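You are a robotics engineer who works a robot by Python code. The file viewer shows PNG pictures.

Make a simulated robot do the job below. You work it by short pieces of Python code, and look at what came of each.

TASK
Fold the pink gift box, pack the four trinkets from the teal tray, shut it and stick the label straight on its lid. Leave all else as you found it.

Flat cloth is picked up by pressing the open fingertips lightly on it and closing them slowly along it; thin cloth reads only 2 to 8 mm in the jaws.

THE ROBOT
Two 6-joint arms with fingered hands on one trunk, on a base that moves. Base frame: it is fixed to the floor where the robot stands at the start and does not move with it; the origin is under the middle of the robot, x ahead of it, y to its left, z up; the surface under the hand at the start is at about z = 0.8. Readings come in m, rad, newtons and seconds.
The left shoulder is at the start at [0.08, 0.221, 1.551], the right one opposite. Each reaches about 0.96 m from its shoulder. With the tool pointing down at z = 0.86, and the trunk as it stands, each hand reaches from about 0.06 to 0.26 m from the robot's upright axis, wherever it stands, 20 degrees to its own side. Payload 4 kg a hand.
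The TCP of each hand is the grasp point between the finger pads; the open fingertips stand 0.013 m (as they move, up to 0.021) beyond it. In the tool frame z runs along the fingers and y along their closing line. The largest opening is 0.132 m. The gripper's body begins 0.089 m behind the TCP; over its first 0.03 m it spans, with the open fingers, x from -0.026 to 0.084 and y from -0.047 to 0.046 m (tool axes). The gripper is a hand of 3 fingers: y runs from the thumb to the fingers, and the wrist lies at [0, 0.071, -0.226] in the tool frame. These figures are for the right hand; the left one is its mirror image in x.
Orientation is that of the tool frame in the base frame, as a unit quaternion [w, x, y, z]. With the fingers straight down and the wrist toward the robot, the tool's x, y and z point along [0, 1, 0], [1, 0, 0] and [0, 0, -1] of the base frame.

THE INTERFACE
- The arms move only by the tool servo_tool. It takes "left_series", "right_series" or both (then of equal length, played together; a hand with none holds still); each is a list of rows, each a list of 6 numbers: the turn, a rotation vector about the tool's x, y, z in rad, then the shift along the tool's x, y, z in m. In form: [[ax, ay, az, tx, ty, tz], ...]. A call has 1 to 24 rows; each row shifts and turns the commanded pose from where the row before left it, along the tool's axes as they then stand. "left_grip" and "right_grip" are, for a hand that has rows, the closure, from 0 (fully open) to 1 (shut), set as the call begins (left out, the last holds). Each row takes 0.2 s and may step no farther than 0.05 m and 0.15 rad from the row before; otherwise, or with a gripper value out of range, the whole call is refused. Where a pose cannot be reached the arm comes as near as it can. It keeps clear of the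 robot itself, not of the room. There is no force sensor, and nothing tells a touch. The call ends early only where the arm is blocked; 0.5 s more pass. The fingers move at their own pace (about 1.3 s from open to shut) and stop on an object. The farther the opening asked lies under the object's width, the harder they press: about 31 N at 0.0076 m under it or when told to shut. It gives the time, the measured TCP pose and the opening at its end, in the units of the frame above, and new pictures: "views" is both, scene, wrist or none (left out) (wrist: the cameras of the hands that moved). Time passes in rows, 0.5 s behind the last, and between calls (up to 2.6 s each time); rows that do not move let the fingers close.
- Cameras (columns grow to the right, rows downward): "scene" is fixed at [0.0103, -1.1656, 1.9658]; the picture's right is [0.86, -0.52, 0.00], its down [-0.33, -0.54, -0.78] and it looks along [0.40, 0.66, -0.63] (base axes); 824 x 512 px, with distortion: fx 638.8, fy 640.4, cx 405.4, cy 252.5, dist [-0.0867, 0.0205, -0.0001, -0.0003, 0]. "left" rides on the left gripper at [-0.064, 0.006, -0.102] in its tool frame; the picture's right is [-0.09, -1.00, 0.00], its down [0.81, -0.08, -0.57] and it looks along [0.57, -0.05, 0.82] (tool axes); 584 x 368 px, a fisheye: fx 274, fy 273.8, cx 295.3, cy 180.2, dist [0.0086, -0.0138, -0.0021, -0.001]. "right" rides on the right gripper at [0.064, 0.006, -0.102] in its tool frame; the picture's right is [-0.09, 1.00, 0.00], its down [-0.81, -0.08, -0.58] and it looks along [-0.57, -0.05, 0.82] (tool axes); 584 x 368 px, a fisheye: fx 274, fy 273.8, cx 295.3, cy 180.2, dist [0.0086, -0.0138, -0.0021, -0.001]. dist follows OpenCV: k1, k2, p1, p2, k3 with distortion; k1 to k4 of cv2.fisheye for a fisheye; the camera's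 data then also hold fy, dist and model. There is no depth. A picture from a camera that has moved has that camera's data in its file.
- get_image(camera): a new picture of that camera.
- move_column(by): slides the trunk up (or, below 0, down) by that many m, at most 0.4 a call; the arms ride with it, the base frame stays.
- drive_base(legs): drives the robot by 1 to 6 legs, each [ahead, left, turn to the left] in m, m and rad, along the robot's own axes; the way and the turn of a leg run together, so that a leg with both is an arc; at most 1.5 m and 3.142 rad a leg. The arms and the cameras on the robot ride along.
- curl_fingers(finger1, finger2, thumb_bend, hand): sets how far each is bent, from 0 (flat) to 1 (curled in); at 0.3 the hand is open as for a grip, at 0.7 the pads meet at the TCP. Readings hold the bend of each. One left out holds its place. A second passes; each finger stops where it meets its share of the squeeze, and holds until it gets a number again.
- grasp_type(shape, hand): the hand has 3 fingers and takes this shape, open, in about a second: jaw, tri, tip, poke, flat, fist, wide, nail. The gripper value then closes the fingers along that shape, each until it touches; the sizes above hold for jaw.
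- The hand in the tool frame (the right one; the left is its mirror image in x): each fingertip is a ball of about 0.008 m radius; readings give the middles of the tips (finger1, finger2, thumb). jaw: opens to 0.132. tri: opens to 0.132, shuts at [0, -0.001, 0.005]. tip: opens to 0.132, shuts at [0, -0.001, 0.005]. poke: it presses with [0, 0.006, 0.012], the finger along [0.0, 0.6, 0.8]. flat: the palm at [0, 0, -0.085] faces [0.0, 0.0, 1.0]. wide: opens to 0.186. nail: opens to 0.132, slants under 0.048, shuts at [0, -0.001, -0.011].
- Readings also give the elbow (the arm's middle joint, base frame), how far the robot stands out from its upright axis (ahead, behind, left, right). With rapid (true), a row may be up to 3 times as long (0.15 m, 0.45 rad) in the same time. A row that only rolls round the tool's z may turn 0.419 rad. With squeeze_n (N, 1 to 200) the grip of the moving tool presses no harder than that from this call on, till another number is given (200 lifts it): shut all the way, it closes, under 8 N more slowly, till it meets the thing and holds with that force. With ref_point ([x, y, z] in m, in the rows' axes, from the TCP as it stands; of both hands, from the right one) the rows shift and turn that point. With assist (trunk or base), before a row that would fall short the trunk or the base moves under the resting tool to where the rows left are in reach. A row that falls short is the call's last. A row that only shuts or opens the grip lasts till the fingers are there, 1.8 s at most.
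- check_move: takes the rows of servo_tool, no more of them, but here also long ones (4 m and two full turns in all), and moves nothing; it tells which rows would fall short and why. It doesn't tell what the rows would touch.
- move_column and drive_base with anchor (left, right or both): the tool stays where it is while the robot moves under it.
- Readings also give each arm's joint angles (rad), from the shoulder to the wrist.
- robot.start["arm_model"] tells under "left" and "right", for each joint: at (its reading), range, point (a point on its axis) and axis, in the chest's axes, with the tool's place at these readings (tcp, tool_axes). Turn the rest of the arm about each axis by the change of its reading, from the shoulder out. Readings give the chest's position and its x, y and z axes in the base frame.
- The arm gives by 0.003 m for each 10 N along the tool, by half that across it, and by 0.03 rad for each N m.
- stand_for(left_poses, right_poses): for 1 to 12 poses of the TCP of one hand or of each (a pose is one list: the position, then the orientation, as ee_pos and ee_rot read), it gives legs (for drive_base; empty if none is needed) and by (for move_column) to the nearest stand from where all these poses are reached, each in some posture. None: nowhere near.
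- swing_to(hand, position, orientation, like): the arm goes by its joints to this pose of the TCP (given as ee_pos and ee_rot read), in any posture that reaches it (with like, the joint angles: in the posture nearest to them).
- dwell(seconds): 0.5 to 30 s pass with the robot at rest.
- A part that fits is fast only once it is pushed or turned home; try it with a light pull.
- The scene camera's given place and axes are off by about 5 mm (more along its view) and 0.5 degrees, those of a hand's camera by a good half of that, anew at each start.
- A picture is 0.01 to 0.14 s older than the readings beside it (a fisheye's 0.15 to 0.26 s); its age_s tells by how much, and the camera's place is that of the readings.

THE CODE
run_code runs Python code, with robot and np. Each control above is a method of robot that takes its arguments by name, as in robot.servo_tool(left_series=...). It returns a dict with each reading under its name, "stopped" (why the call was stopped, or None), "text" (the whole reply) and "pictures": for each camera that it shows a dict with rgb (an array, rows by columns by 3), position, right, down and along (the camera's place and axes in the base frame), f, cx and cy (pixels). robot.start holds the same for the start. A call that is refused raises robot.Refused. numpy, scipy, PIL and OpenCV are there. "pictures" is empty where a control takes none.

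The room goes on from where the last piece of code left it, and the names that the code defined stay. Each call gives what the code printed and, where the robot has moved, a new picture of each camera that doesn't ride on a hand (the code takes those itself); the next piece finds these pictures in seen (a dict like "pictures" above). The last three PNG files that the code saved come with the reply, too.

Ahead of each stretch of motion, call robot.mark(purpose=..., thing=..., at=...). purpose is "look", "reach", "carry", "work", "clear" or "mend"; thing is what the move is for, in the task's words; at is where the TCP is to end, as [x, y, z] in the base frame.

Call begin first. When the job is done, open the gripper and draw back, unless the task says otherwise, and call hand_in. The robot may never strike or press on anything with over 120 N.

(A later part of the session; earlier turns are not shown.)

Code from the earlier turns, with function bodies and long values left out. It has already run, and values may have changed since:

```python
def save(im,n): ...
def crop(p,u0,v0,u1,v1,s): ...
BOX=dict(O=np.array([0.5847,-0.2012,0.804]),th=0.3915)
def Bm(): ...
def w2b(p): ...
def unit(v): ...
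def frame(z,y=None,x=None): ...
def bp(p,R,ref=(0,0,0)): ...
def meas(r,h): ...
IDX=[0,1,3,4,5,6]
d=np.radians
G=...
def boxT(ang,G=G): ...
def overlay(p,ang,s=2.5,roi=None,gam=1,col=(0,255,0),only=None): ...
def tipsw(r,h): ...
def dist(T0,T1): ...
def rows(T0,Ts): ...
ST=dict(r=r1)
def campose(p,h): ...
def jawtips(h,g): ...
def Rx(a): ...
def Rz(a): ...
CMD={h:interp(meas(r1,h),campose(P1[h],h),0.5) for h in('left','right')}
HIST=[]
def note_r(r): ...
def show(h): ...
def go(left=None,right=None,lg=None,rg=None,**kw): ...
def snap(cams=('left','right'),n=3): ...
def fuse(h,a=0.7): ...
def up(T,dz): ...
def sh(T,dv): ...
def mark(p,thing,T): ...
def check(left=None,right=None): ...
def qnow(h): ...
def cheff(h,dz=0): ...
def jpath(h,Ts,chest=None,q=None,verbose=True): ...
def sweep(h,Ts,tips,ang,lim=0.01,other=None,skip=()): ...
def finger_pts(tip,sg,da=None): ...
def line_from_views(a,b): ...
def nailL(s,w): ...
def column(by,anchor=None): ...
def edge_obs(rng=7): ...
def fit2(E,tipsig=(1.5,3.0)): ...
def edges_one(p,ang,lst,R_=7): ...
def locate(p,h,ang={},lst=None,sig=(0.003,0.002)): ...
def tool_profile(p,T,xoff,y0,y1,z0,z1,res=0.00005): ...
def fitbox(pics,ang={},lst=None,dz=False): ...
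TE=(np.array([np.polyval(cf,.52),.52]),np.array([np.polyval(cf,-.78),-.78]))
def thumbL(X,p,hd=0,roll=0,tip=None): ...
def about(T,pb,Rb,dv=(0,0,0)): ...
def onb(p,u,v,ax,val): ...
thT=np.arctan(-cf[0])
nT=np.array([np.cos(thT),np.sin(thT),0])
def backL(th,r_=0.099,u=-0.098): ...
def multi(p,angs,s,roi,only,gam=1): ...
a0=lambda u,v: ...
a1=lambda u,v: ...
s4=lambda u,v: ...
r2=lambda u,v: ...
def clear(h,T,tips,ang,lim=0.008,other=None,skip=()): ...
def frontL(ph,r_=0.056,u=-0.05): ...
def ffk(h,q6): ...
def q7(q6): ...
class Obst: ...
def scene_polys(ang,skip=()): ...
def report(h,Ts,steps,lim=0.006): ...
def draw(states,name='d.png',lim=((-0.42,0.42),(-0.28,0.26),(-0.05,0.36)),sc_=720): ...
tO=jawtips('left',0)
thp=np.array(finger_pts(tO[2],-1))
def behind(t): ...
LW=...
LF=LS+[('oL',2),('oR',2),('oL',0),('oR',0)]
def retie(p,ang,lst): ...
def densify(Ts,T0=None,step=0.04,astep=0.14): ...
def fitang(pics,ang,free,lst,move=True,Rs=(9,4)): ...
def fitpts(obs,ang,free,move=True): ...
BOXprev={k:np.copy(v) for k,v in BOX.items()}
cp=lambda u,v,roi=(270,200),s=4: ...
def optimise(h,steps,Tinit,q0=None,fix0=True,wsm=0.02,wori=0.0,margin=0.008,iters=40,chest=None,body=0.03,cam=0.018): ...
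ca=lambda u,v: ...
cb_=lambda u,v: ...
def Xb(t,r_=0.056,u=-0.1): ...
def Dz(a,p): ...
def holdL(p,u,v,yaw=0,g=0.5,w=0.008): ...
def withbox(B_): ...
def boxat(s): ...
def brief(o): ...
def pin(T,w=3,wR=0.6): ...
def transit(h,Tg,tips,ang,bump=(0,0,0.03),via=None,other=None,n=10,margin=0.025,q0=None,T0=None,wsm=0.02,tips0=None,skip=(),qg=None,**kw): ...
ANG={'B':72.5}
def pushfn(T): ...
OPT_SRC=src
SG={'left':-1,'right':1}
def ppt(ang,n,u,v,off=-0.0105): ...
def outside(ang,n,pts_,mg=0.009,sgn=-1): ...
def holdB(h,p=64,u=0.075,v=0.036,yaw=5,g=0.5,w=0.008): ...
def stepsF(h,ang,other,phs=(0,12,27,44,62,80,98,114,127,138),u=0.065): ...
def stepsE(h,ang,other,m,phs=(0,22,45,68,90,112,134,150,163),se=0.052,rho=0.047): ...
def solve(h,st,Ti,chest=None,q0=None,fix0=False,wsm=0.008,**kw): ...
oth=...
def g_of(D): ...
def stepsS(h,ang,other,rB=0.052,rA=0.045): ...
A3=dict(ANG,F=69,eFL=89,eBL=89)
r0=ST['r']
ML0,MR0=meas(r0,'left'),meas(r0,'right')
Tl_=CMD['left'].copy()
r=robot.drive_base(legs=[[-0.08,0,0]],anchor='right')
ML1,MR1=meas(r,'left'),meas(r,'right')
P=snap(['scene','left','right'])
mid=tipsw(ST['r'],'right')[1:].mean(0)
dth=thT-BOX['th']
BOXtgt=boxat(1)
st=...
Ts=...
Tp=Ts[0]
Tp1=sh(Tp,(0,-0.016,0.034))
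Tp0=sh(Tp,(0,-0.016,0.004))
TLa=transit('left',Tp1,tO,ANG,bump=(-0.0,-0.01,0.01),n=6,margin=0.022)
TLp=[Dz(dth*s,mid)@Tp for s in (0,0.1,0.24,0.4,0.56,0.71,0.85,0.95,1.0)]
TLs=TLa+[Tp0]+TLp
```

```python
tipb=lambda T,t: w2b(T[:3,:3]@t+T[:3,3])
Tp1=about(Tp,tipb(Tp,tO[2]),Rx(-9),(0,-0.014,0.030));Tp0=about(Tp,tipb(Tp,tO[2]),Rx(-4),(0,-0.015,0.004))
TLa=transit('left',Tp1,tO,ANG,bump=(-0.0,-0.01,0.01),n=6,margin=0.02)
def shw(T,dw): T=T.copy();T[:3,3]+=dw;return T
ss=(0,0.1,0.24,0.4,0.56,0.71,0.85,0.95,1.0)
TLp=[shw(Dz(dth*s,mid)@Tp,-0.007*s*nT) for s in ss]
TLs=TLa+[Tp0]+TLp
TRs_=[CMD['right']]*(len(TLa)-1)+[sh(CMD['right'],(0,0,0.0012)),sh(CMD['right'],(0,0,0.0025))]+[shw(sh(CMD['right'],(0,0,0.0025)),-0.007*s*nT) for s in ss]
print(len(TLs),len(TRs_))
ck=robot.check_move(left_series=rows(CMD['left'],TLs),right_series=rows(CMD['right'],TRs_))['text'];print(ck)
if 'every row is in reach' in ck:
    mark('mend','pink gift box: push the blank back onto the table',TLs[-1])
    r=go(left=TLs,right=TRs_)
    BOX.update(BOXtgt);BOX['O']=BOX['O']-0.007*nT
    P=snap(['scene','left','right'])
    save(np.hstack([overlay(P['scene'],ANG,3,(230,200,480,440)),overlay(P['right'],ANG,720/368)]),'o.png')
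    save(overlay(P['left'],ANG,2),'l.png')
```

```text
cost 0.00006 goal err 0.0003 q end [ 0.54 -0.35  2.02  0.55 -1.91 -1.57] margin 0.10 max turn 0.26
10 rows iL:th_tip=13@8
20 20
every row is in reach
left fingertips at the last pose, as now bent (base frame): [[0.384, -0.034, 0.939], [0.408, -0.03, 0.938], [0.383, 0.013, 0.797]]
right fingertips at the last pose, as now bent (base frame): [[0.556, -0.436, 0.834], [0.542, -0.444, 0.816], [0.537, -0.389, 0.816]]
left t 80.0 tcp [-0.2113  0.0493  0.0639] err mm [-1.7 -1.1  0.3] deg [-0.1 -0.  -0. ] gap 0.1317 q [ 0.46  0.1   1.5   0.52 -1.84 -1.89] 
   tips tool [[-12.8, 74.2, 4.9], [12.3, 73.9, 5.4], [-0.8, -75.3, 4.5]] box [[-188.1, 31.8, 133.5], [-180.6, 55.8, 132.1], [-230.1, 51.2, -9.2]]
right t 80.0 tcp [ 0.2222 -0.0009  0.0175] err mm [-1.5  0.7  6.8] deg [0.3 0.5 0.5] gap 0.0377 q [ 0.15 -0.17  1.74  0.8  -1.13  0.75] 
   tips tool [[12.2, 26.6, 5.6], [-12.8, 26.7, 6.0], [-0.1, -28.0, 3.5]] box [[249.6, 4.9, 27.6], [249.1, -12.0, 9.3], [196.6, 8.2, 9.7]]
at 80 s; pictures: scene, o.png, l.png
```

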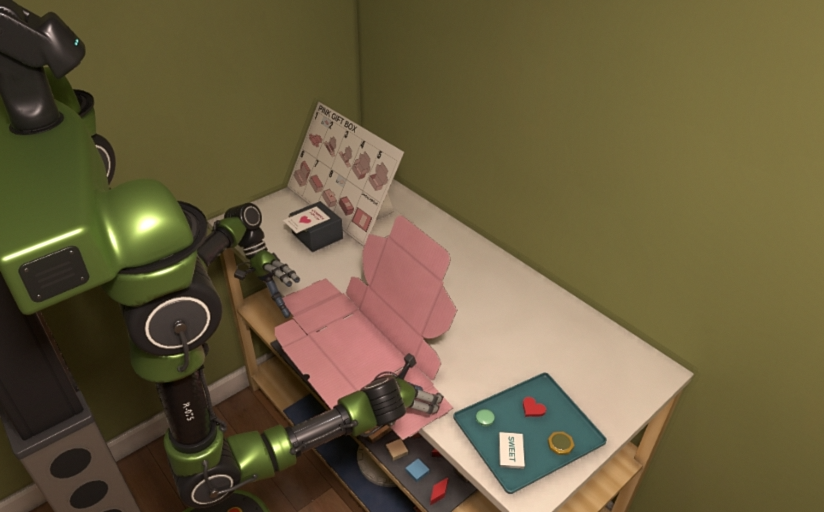

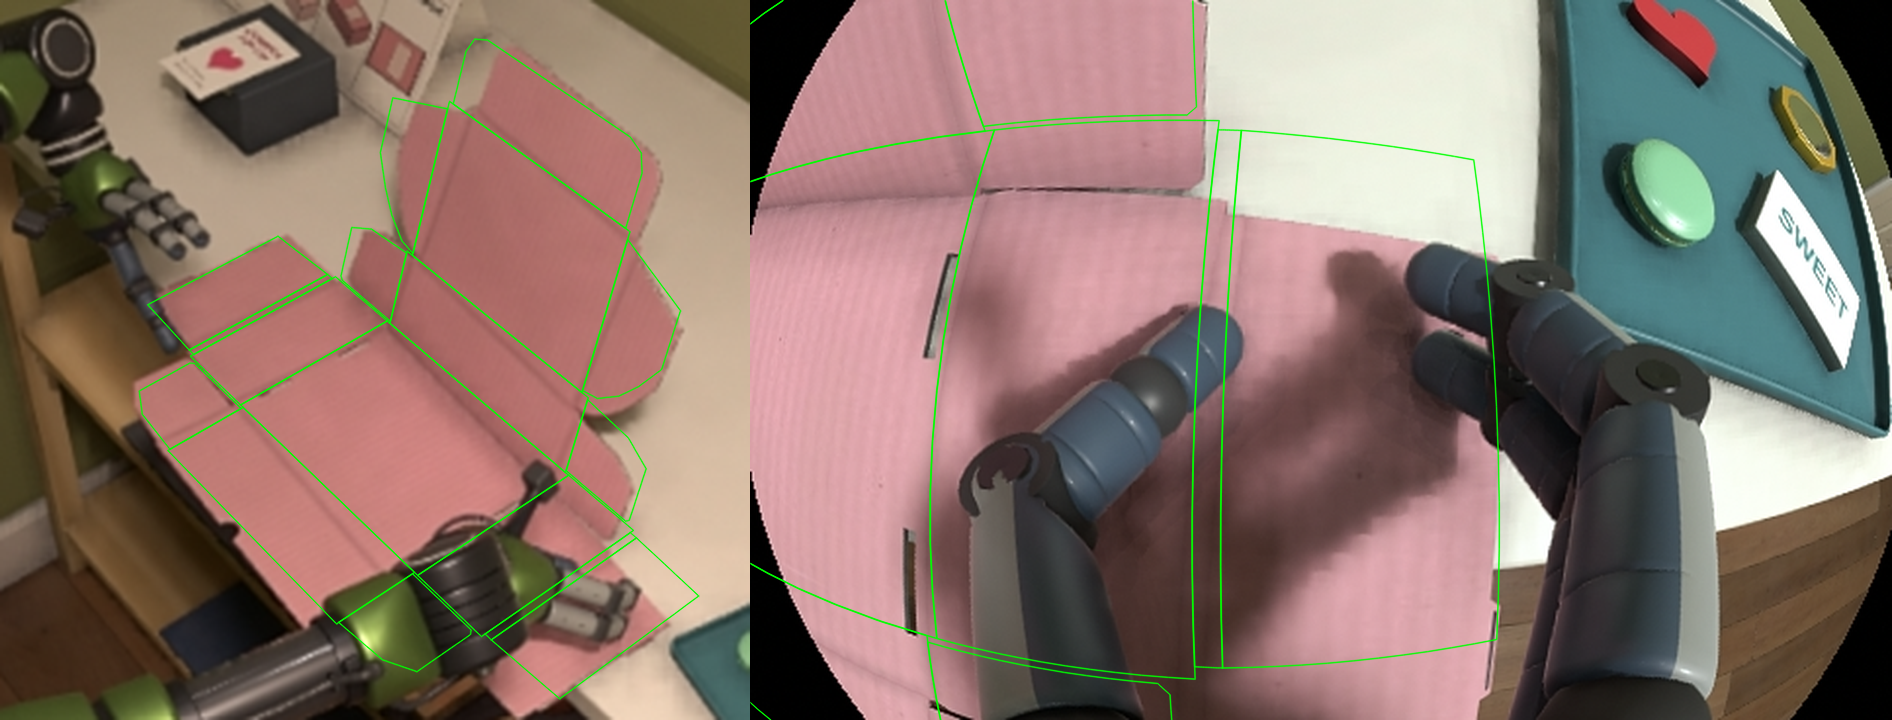

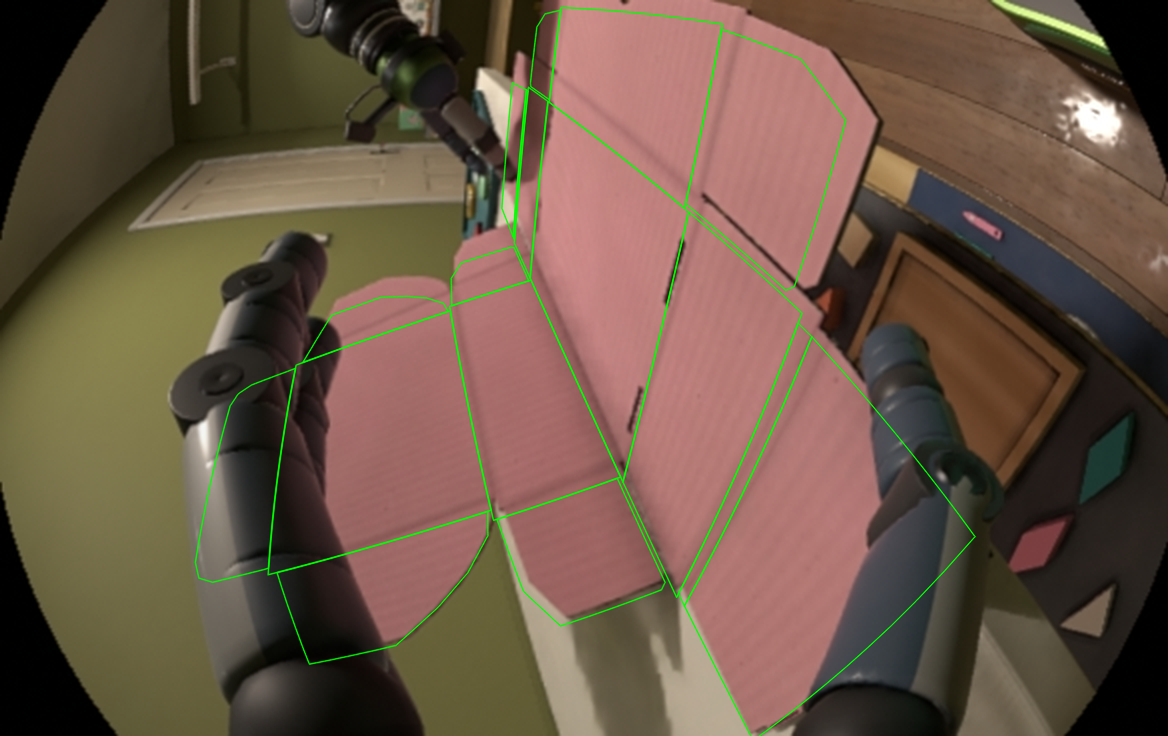

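```python
BOX['O']=BOX['O']-0.016*nT;BOX['th']-=np.radians(2.5)
a_,pc_=fitang([P['scene'],P['right'],P['left']],{'B':72},['B'],LW+LF,move=True,Rs=(14,9,4))
print('edge',w2b([np.r_[t,0.8] for t in TE]).round(3))
save(np.hstack([overlay(pc_[0],a_,3,(230,200,480,440)),overlay(pc_[1],a_,720/368)]),'o.png')
save(overlay(pc_[2],a_,2),'l.png')
for H_ in HIST[-16:]:
    print([type(x).__name__ for x in H_],end=' ')
    rr_=[x for x in H_ if isinstance(x,dict) and 'right_ee_pos' in x]
    if rr_: print(rr_[0]['t'],rr_[0]['right_ee_pos'],rr_[0]['right_fingertips'],rr_[0]['chest position'])
```

```text
box [ 0.4834 -0.1982  0.8059] 4.96 {'B': 67.1} [215, 28, 141]
edge [[-0.728 -0.082 -0.006]
 [ 0.585  0.01  -0.006]]
['dict', 'dict', 'dict'] 39.0 [0.3563, -0.134, 0.8057] [[0.0121, 0.0318, 0.0044], [-0.0118, 0.0327, 0.0066], [0.0003, -0.0335, 0.0038]] [0.0402, -0.2654, 1.4016]
['dict', 'dict', 'dict'] 43.9 [0.5189, -0.2284, 0.821] [[0.0118, 0.044, 0.0047], [-0.0121, 0.0439, 0.0053], [-0.0004, -0.0449, 0.0043]] [0.0398, -0.2653, 1.4017]
['dict', 'dict', 'dict'] 47.2 [0.5171, -0.2294, 0.818] [[0.0118, 0.044, 0.0047], [-0.0121, 0.0439, 0.0053], [0.0005, -0.0459, 0.0037]] [0.0392, -0.2662, 1.4033]
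['dict', 'dict', 'dict'] 48.9 [0.5169, -0.2291, 0.8181] [[0.0118, 0.044, 0.0047], [-0.0121, 0.0439, 0.0053], [0.0005, -0.0459, 0.0037]] [0.0392, -0.2659, 1.4032]
['dict', 'dict', 'dict'] 50.9 [0.5173, -0.2289, 0.8179] [[0.0118, 0.044, 0.0047], [-0.0121, 0.0439, 0.0053], [-0.0007, -0.0461, 0.0034]] [0.0397, -0.2657, 1.4032]
['dict', 'dict', 'dict'] 52.1 [0.5169, -0.2289, 0.8182] [[0.0118, 0.044, 0.0047], [-0.0121, 0.0439, 0.0053], [0.0007, -0.0459, 0.0042]] [0.0408, -0.2664, 1.4026]
['dict', 'dict', 'dict'] 55.1 [0.5477, -0.4138, 0.8203] [[0.0122, 0.0266, 0.0056], [-0.0119, 0.0259, 0.0047], [0.0005, -0.028, 0.0036]] [0.0387, -0.2649, 1.403]
['dict', 'dict', 'dict'] 58.2 [0.5473, -0.4159, 0.8206] [[0.0122, 0.0266, 0.0056], [-0.0128, 0.0267, 0.006], [0.0005, -0.028, 0.0036]] [0.0393, -0.2659, 1.4026]
['dict', 'dict', 'dict'] 60.1 [0.5455, -0.4133, 0.8198] [[0.0122, 0.0266, 0.0056], [-0.0128, 0.0267, 0.006], [0.0001, -0.0262, 0.0042]] [0.0381, -0.2653, 1.4025]
['dict', 'dict', 'dict'] 63.4 [0.5454, -0.4139, 0.8219] [[0.0122, 0.0266, 0.0056], [-0.0128, 0.0267, 0.006], [0.0, -0.0299, 0.0035]] [0.0362, -0.2663, 1.4027]
['dict', 'dict', 'dict'] 63.4 [0.5454, -0.4139, 0.8219] [[0.0122, 0.0266, 0.0056], [-0.0128, 0.0267, 0.006], [0.0, -0.0299, 0.0035]] [0.0362, -0.2663, 1.4027]
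['dict', 'dict', 'dict'] 68.6 [0.546, -0.4115, 0.8201] [[0.0122, 0.0266, 0.0056], [-0.0128, 0.0267, 0.006], [-0.0001, -0.0274, 0.0041]] [0.0363, -0.2632, 1.4021]
['dict', 'dict', 'dict'] 70.0 [0.5459, -0.4119, 0.8203] [[0.0122, 0.0266, 0.0056], [-0.0128, 0.0267, 0.006], [-0.0001, -0.0274, 0.0041]] [0.036, -0.2629, 1.4021]
['dict', 'dict', 'dict'] 72.3 [0.5427, -0.4129, 0.8209] [[0.0122, 0.0266, 0.0056], [-0.0128, 0.0267, 0.006], [-0.0001, -0.0274, 0.0041]] [0.0364, -0.2643, 1.4025]
['dict', 'dict', 'dict'] 74.7 [0.5441, -0.4135, 0.821] [[0.0122, 0.0266, 0.0056], [-0.0128, 0.0267, 0.006], [-0.0001, -0.0274, 0.0041]] [-0.0406, -0.2755, 1.4031]
['dict', 'dict', 'dict'] 80.0 [0.5392, -0.4148, 0.8234] [[0.0122, 0.0266, 0.0056], [-0.0128, 0.0267, 0.006], [-0.0001, -0.028, 0.0035]] [-0.039, -0.276, 1.4033]
at 80 s; pictures: o.png, l.png
```

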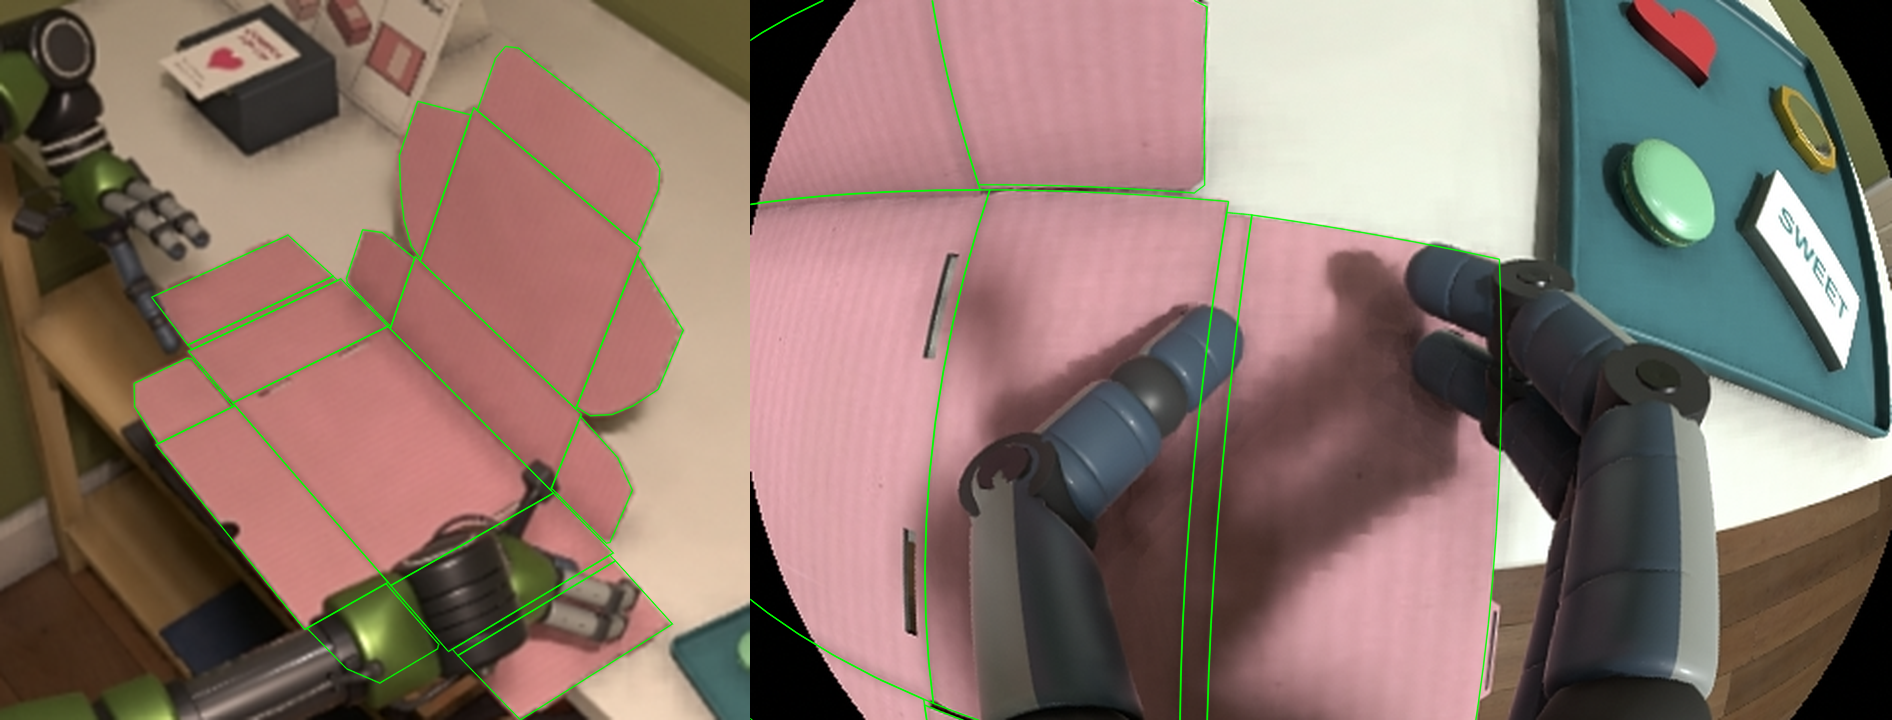

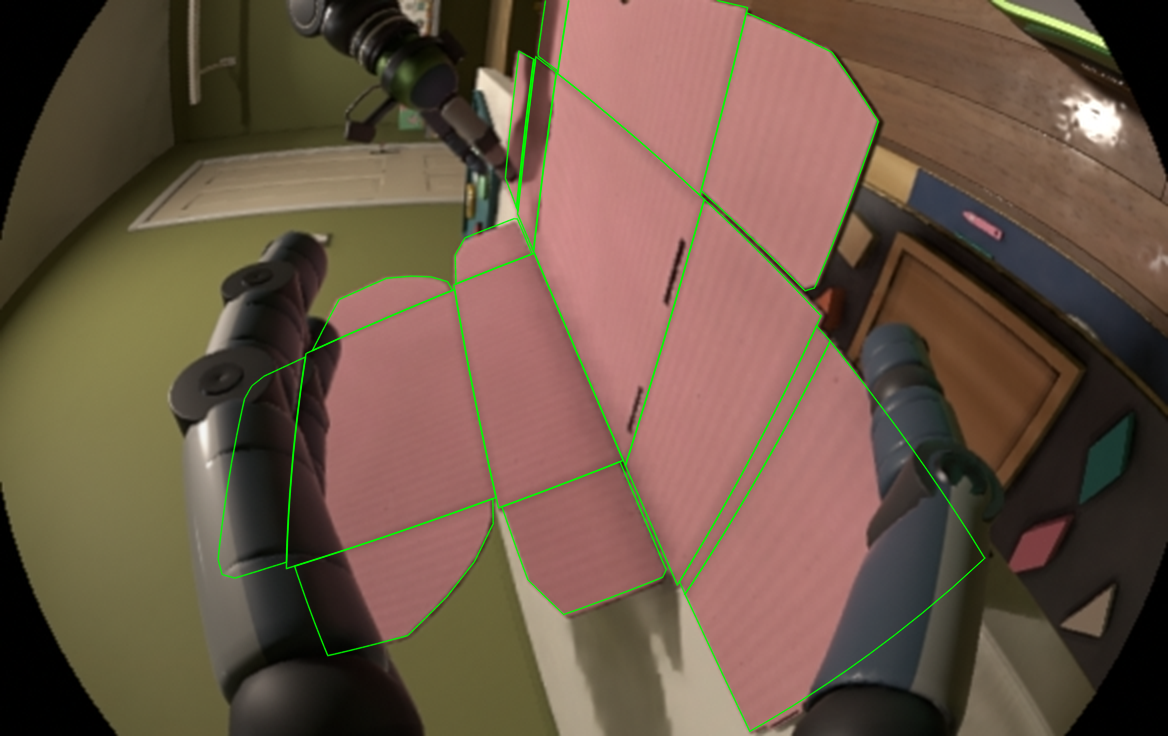

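```python
for rr_,_,cm in HIST:
    o=[]
    for h in ('left','right'):
        M=meas(rr_,h);o.append(str(((M[:3,3]-cm[h][:3,3])*1000).round(1))+' z %.4f'%cm[h][2,3])
    print(rr_['t'],o)
M=campose(robot.get_image(camera='right')['pictures']['right'],'right');print(M[:3,3])
```

```text
11.0 ['[-0.3  0.5  0.1] z 1.0966', '[-0.9  1.1 -0.4] z 1.0669']
17.0 ['[ 0.2  0.6 -0.2] z 0.8801', '[ 0.1 -0.6 -0.6] z 0.8342']
18.4 ['[-0.4  0.8 -1.5] z 0.8621', '[-0.1 -0.5  1.8] z 0.8179']
19.8 ['[0.8 2.5 0.6] z 0.8598', '[-0.1 -0.5  1.4] z 0.8179']
21.3 ['[-0.1  0.9 -0.8] z 0.8843', '[-0.6 -0.7  1.8] z 0.8179']
21.3 ['[-0.1  0.9 -0.8] z 0.8843', '[-0.6 -0.7  1.8] z 0.8179']
25.6 ['[-0.4  0.9 -0.1] z 0.8890', '[ 0.1 -0.5  0. ] z 0.8049']
29.2 ['[-0.4  1.1 -0.1] z 0.8890', '[ 0.6 -1.1  0.3] z 0.8047']
32.0 ['[ 1.2  0.2 -2.1] z 0.8753', '[ 0.1 -0.1 -1.2] z 0.8565']
34.0 ['[-0.8  0.2 -1.5] z 0.8760', '[ 0.2 -0.3 -1.1] z 0.8565']
36.1 ['[ 0.1 -0.2 -0. ] z 0.8745', '[0.1 0.3 0. ] z 0.8552']
39.0 ['[-0.6  0.8  1.5] z 0.8843', '[-0.3 -0.6  1. ] z 0.8047']
43.9 ['[-2.3 -0.1  0.9] z 0.8843', '[0.6 1.3 5.6] z 0.8154']
47.2 ['[-1.   1.6  1. ] z 0.9310', '[-1.2  0.3  2.6] z 0.8154']
48.9 ['[-1.2 -0.5  1.8] z 0.9415', '[-1.4  0.6  2.7] z 0.8154']
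50.9 ['[-0.3  1.   0.7] z 0.9311', '[-1.   0.8  2.5] z 0.8154']
52.1 ['[ 1.3  1.1 -0.8] z 0.9072', '[-1.4  0.8  2.8] z 0.8154']
55.1 ['[-2.2  0.5  0.8] z 0.9247', '[0.9 1.5 4.9] z 0.8154']
58.2 ['[-1.2  1.1  0.4] z 0.9458', '[ 0.5 -0.6  7.7] z 0.8129']
60.1 ['[-0.4  1.2  0.5] z 0.9337', '[-1.3  1.9  9.7] z 0.8101']
63.4 ['[-2.1  1.5  5.5] z 0.9034', '[-1.4  1.3 11.8] z 0.8101']
63.4 ['[-2.1  1.5  5.5] z 0.9034', '[-1.4  1.3 11.8] z 0.8101']
68.6 ['[-2.4 -0.1  0.3] z 0.9037', '[-0.8  3.7 10. ] z 0.8101']
70.0 ['[-2.8  0.5 -1.2] z 0.9137', '[-0.9  3.3 10.2] z 0.8101']
72.3 ['[-2.3  0.5 -1.1] z 0.9137', '[-3.4  2.4  6.8] z 0.8141']
74.7 ['[ 0.1 -0.  -0.4] z 0.9134', '[-2.   1.8  6.9] z 0.8141']
80.0 ['[-1.8  1.1  0.3] z 0.8695', '[-0.   1.6  6.8] z 0.8166']
[ 0.5385 -0.4153  0.8241]
at 80 s; pictures: none, as the robot has not moved
```

```python
ims=[]
for rr_,Pn,cm in HIST:
    if 43<rr_['t']<61:
        print(rr_['t'],list(Pn),tipsw(rr_,'left')[2].round(3))
        if 'scene' in Pn: ims.append(crop(Pn['scene'],230,190,500,440,1.6))
print(len(ims))
while len(ims)%4: ims.append(ims[0]*0)
save(np.vstack([np.hstack(ims[i:i+4]) for i in range(0,len(ims),4)]),'o.png')
with withbox(dict(O=BOXprev['O'],th=float(BOXprev['th']))):
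    for rr_,Pn,cm in HIST:
        if 43<rr_['t']<61:
            x=w2b(tipsw(rr_,'left')[2]);rv=x[1:]-[G['b'],-0.001];print(rr_['t'],x.round(3),np.degrees(np.arctan2(rv[1],rv[0])+np.arcsin(0.0095/np.linalg.norm(rv))).round(1))
```

```text
43.9 ['left', 'right', 'scene'] [ 0.666 -0.059  0.828]
47.2 ['left', 'right', 'scene'] [ 0.545 -0.08   0.902]
48.9 ['left', 'right', 'scene'] [ 0.601 -0.076  0.9  ]
50.9 ['left', 'right', 'scene'] [ 0.633 -0.069  0.881]
52.1 ['left', 'right', 'scene'] [ 0.658 -0.066  0.853]
55.1 ['left', 'right', 'scene'] [ 0.653 -0.067  0.858]
58.2 ['left', 'right', 'scene'] [ 0.531 -0.079  0.897]
60.1 ['left', 'right', 'scene'] [ 0.494 -0.089  0.895]
8
43.9 [-0.102  0.175  0.022] 18.6
47.2 [-0.097  0.053  0.096] 109.7
48.9 [-0.094  0.109  0.095] 77.2
50.9 [-0.096  0.142  0.075] 55.2
52.1 [-0.097  0.167  0.047] 33.5
55.1 [-0.096  0.162  0.052] 37.8
58.2 [-0.1    0.039  0.091] 118.0
60.1 [-0.095  0.001  0.089] 135.2
at 80 s; pictures: o.png
```

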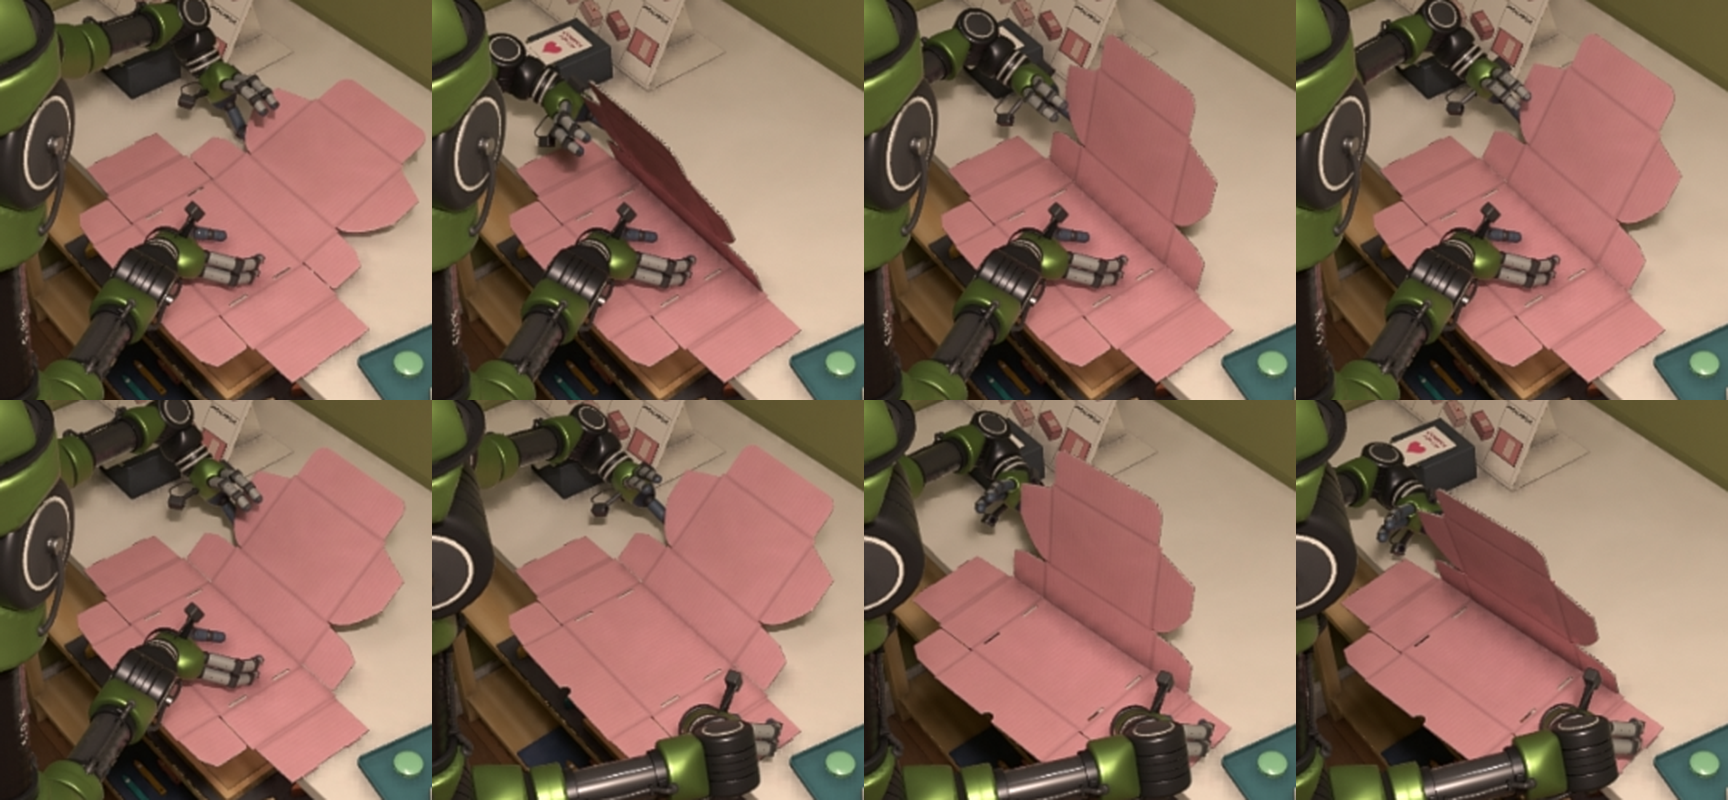

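```python
fuse('right',1.0);fuse('left',0.6)
ANG={'B':67.0}
TH,tH=holdB('right',w=0.0075);oth=('right',TH,tH)
stF,Ti=stepsF('left',ANG,oth,u=0.055);TsF,QF=solve('left',stF,Ti,q0=qnow('left'),wsm=0.01);print(QF.round(2))
TF0=sh(TsF[0],(0,0,-0.008))
TFm=sh(TsF[0],(-0.03,-0.035,-0.008))
TLa=transit('left',TFm,tO,ANG,bump=(-0.02,-0.04,0.0),n=8,margin=0.014)
TLs=TLa+[TF0]
print(np.array([tipb(T,tO[2]) for T in TLs]).round(3))
THu=sh(TH,(0,0,0.018))
TRa=transit('right',THu,tH,ANG,bump=(0,0,0.02),n=6,margin=0.012,tips0=jawtips('right',.72))
print(np.array([w2b(T[:3,3]) for T in TRa]).round(3))
print(robot.check_move(left_series=rows(CMD['left'],(TLs[::2]+[TF0]+TsF)))['text'])
check(right=TRa+[TH])
```

```text
fuse right [-1.4 -0.2  7.1]
fuse left [-0.7 -1.4  0.4]
cost 0.00000 goal err 0.0000 q end [ 0.24 -0.26  1.57  1.34 -1.2  -1.2 ] margin 0.70 max turn 0.05
    F:th_2=2@0
[[ 0.37 -0.4   1.39  1.55 -1.25 -1.45]
 [ 0.38 -0.42  1.42  1.55 -1.27 -1.42]
 [ 0.38 -0.42  1.45  1.56 -1.29 -1.4 ]
 [ 0.37 -0.42  1.48  1.56 -1.31 -1.37]
 [ 0.35 -0.4   1.51  1.55 -1.31 -1.35]
 [ 0.33 -0.37  1.54  1.53 -1.3  -1.31]
 [ 0.3  -0.34  1.55  1.49 -1.27 -1.28]
 [ 0.28 -0.31  1.56  1.44 -1.24 -1.25]
 [ 0.26 -0.28  1.57  1.39 -1.22 -1.22]
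 [ 0.24 -0.26  1.57  1.34 -1.2  -1.2 ]]
cost 0.00004 goal err 0.0004 q end [ 0.68 -0.42  1.36  1.38 -1.5  -1.51] margin 0.21 max turn 0.19
10 rows clear
[[-0.195 -0.099 -0.023]
 [-0.174 -0.114 -0.033]
 [-0.153 -0.126 -0.037]
 [-0.136 -0.135 -0.037]
 [-0.12  -0.142 -0.035]
 [-0.108 -0.148 -0.032]
 [-0.099 -0.153 -0.028]
 [-0.092 -0.158 -0.025]
 [-0.087 -0.163 -0.021]
 [-0.085 -0.168 -0.019]
 [-0.055 -0.133 -0.019]]
cost 0.00001 goal err 0.0000 q end [-0.23  0.05  1.68  0.58 -1.25  1.54] margin 0.76 max turn 0.07
4 rows clear
[[0.187 0.05  0.027]
 [0.149 0.053 0.029]
 [0.111 0.049 0.03 ]
 [0.075 0.039 0.032]]
left hand would fall short: row 9, 10, 11, 12 (row 9: the arm would meet the robot's body; short by 0.01 m and 0.017 rad; another posture of the arm reaches the last pose; with assist the robot looks for a place from which the rows are in reach)
left fingertips at the last pose, as now bent (base frame): [[0.437, -0.07, 0.979], [0.45, -0.054, 0.968], [0.436, -0.146, 0.851]]
every row is in reach
right fingertips at the last pose, as now bent (base frame): [[0.547, -0.292, 0.822], [0.526, -0.298, 0.811], [0.527, -0.242, 0.814]]
at 80 s; pictures: scene
```

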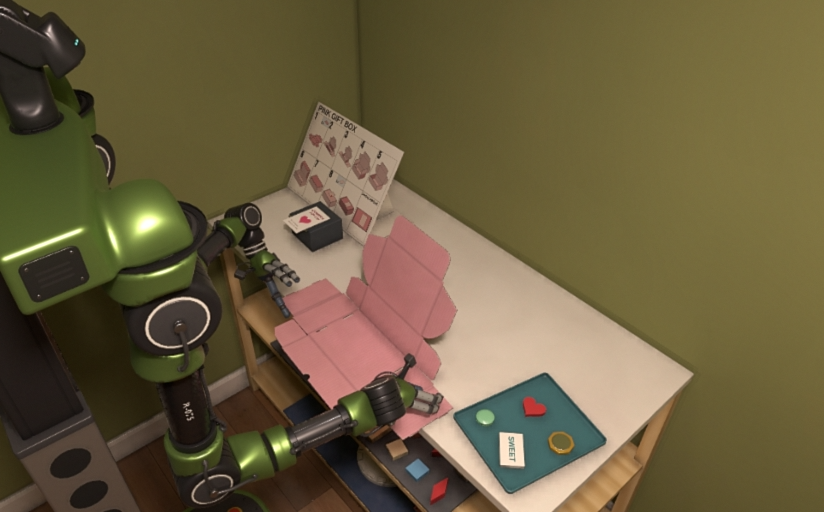

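```python
import re
def probe(h,q1,q4):
    ch=cheff(h);q0=qnow(h)[IDX];qa=q0.copy();qa[0]=q1;qa[1]=-0.1;qa[2]=q4
    Qs=[q0+(qa-q0)*s for s in (0.33,0.66,1)]+[np.r_[q1,x,qa[2:]] for x in np.arange(-0.2,-0.82,-0.03)]
    t=robot.check_move(**{h+'_series':rows(CMD[h],[ch@ffk(h,q)[0] for q in Qs[:24]])})['text']
    m=re.search(r'row (\d+)',t)
    if m and 'every row' not in t:
        q=Qs[int(m.group(1))-1];return round(q[1],2),ffk(h,q)[1].round(3).tolist(),t.split('(')[1][:50]
    return None
for q1 in (-0.4,0,0.2,0.4,0.7):
    for q4 in (1.4,2.0): print(q1,q4,probe('left',q1,q4))
```

```text
-0.4 1.4 (np.float64(-0.5), [-0.059, 0.279, -0.348], "row 14: the arm would meet the robot's body; short")
-0.4 2.0 (np.float64(-0.8), [-0.148, 0.317, -0.289], "row 24: the arm would meet the robot's body; short")
0 1.4 (np.float64(-0.56), [-0.092, 0.222, -0.338], "row 16: the arm would meet the robot's body; short")
0 2.0 None
0.2 1.4 (np.float64(-0.62), [-0.108, 0.185, -0.328], "row 18: the arm would meet the robot's body; short")
0.2 2.0 (np.float64(-0.65), [-0.117, 0.183, -0.322], "row 19: the arm would meet the robot's body; short")
0.4 1.4 (np.float64(-0.44), [-0.04, 0.173, -0.356], "row 12: the arm would meet the robot's body; short")
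0.4 2.0 (np.float64(-0.44), [-0.04, 0.173, -0.356], "row 12: the arm would meet the robot's body; short")
0.7 1.4 (np.float64(-0.44), [-0.02, 0.141, -0.356], "row 12: the arm would meet the robot's body; short")
0.7 2.0 (np.float64(-0.44), [-0.02, 0.141, -0.356], "row 12: the arm would meet the robot's body; short")
at 80 s; pictures: scene
```

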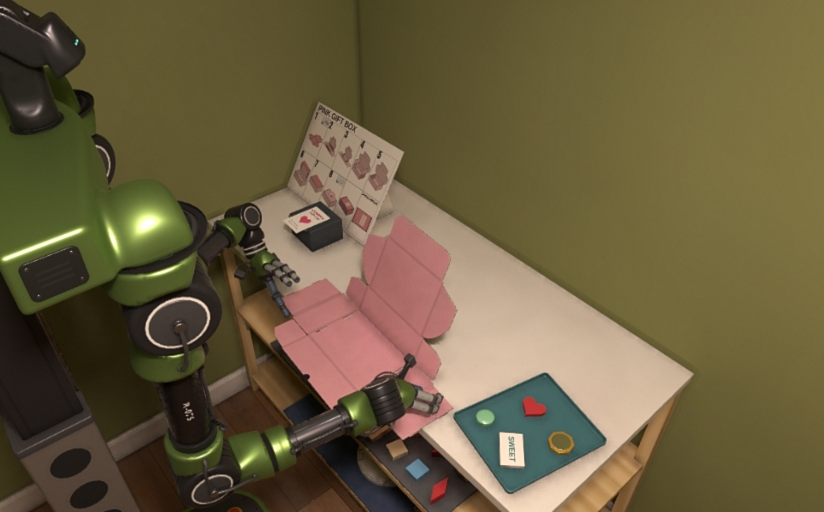

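```python
OPT_SRC=OPT_SRC.replace("max(0,0.165-abs(el[1])-max(0,el[0]-0.08))*0.5,","max(0,np.interp(q6[0],[0.2,0.35],[-0.48,-0.34])-q6[1])*0.2,");exec(OPT_SRC)
def solve(h,st,Ti,chest=None,q0=None,fix0=False,wsm=0.008,**kw):
    ch=cheff(h) if chest is None else chest
    if q0 is None: q0=np.array([0.3,0,0,1.6,0.8,-1.6,-1.5])
    Ts,Q=optimise(h,st,Ti,q0=q0,fix0=fix0,wsm=wsm,chest=ch,**kw)
    print('   ',brief(report(h,Ts,st,0.008)));return Ts,Q
stF,Ti=stepsF('left',ANG,oth,u=0.055);TsF,QF=solve('left',stF,TsF,q0=q7(QF[0]),wsm=0.01);print(QF.round(2))
TF0=sh(TsF[0],(0,0,-0.009))
TLs=transit('left',TF0,tO,ANG,bump=(-0.02,-0.03,-0.015),n=8,margin=0.014)
print(np.array([tipb(T,tO[2]) for T in TLs]).round(3))
print(robot.check_move(left_series=rows(CMD['left'],(TLs+TsF)))['text'])
draw([(stF[i]['ang'],[('left',TsF[i],tO),oth]) for i in (0,4,9)],sc_=600)
```

```text
cost 0.00000 goal err 0.0000 q end [ 0.28 -0.19  1.43  1.41 -1.3  -1.43] margin 0.55 max turn 0.04
    F:th_2=2@0
[[ 0.42 -0.32  1.34  1.43 -1.4  -1.5 ]
 [ 0.43 -0.33  1.36  1.45 -1.43 -1.5 ]
 [ 0.43 -0.33  1.37  1.48 -1.45 -1.5 ]
 [ 0.42 -0.32  1.39  1.5  -1.46 -1.5 ]
 [ 0.39 -0.3   1.41  1.51 -1.46 -1.49]
 [ 0.37 -0.28  1.42  1.51 -1.44 -1.48]
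 [ 0.34 -0.25  1.43  1.5  -1.4  -1.47]
 [ 0.31 -0.22  1.44  1.47 -1.37 -1.46]
 [ 0.29 -0.2   1.44  1.44 -1.33 -1.45]
 [ 0.28 -0.19  1.43  1.41 -1.3  -1.43]]
cost 0.00001 goal err 0.0000 q end [ 0.42 -0.31  1.3   1.43 -1.4  -1.53] margin 0.22 max turn 0.18
9 rows clear
[[-0.184 -0.101 -0.028]
 [-0.153 -0.117 -0.042]
 [-0.126 -0.128 -0.049]
 [-0.104 -0.134 -0.049]
 [-0.086 -0.136 -0.046]
 [-0.072 -0.137 -0.041]
 [-0.063 -0.136 -0.034]
 [-0.057 -0.135 -0.026]
 [-0.055 -0.133 -0.019]]
every row is in reach
left fingertips at the last pose, as now bent (base frame): [[0.426, -0.071, 0.98], [0.442, -0.057, 0.97], [0.436, -0.146, 0.851]]
at 80 s; pictures: scene, d.png
```

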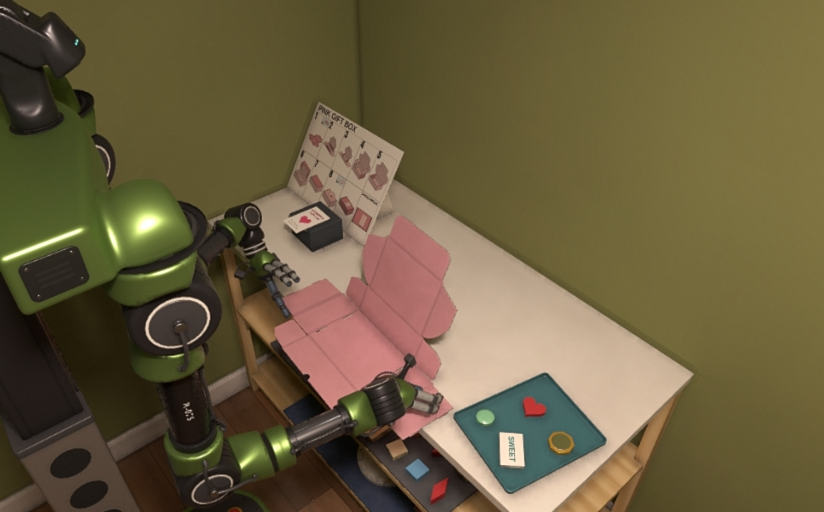

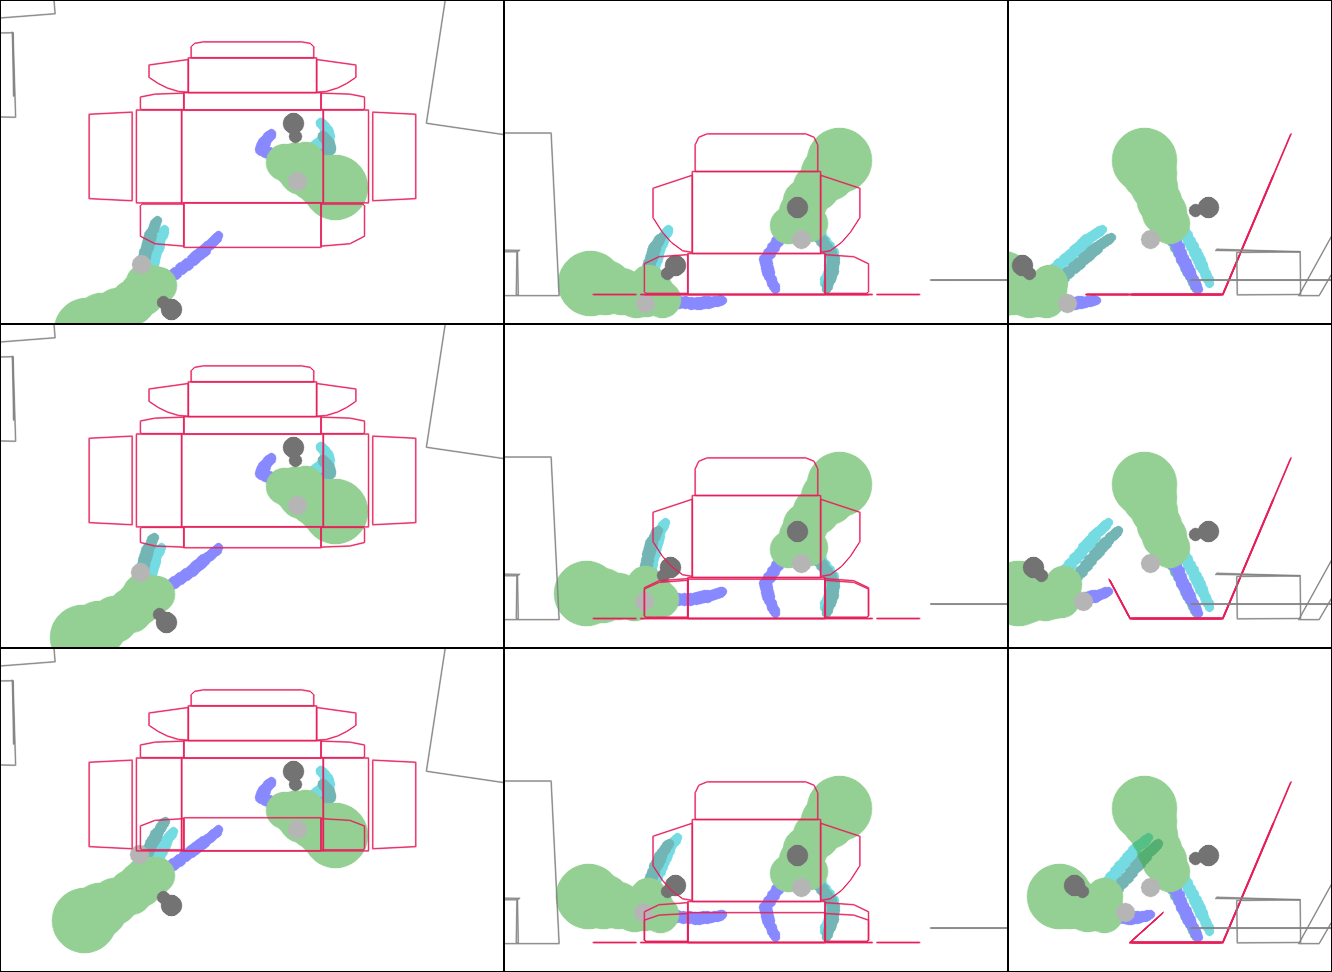

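```python
TH,tH=holdB('right',w=0.0035)
TRs_=TRa+[sh(TH,(0,0,0.010)),sh(TH,(0,0,0.004)),sh(TH,(0,0,0.001)),TH]
mark('reach','pink gift box: front wall (right hand holds the base)',TLs[-1])
r=go(left=TLs,right=TRs_,rg=0.5)
P=snap(['scene','left','right'])
a_,pc_=fitang([P['scene'],P['right'],P['left']],ANG,['B'],LW+LF,move=True)
save(np.hstack([overlay(pc_[0],a_,3,(230,200,480,440)),overlay(pc_[1],a_,720/368)]),'o.png')
save(overlay(pc_[2],a_,2),'l.png')
```

```text
left t 82.4 tcp [-0.1068 -0.1288  0.0344] err mm [-0.7 -1.3 -0.9] deg [-0.1  0.1 -0. ] gap 0.1317 q [ 0.42 -0.3   1.3   1.43 -1.4  -1.52] 
   tips tool [[-12.8, 74.2, 4.9], [12.3, 73.9, 5.4], [-0.8, -75.3, 4.5]] box [[-145.6, -124.4, 98.9], [-158.4, -108.0, 84.8], [-54.9, -135.0, -20.1]]
right t 82.4 tcp [0.0743 0.0392 0.0149] err mm [-0.4 -0.2  4.7] deg [0.3 0.8 0.1] gap 0.0643 q [-0.23  0.05  1.63  0.6  -1.2   1.5 ] 
   tips tool [[11.4, 40.6, 5.4], [-11.7, 40.8, 5.6], [0.0, -41.3, 4.1]] box [[113.6, 55.4, 17.3], [116.2, 34.9, 7.1], [33.3, 37.4, 8.7]]
box [ 0.483  -0.196   0.8059] 5.17 {'B': 67.0} [243, 38, 158]
at 82 s; pictures: scene, o.png, l.png
```

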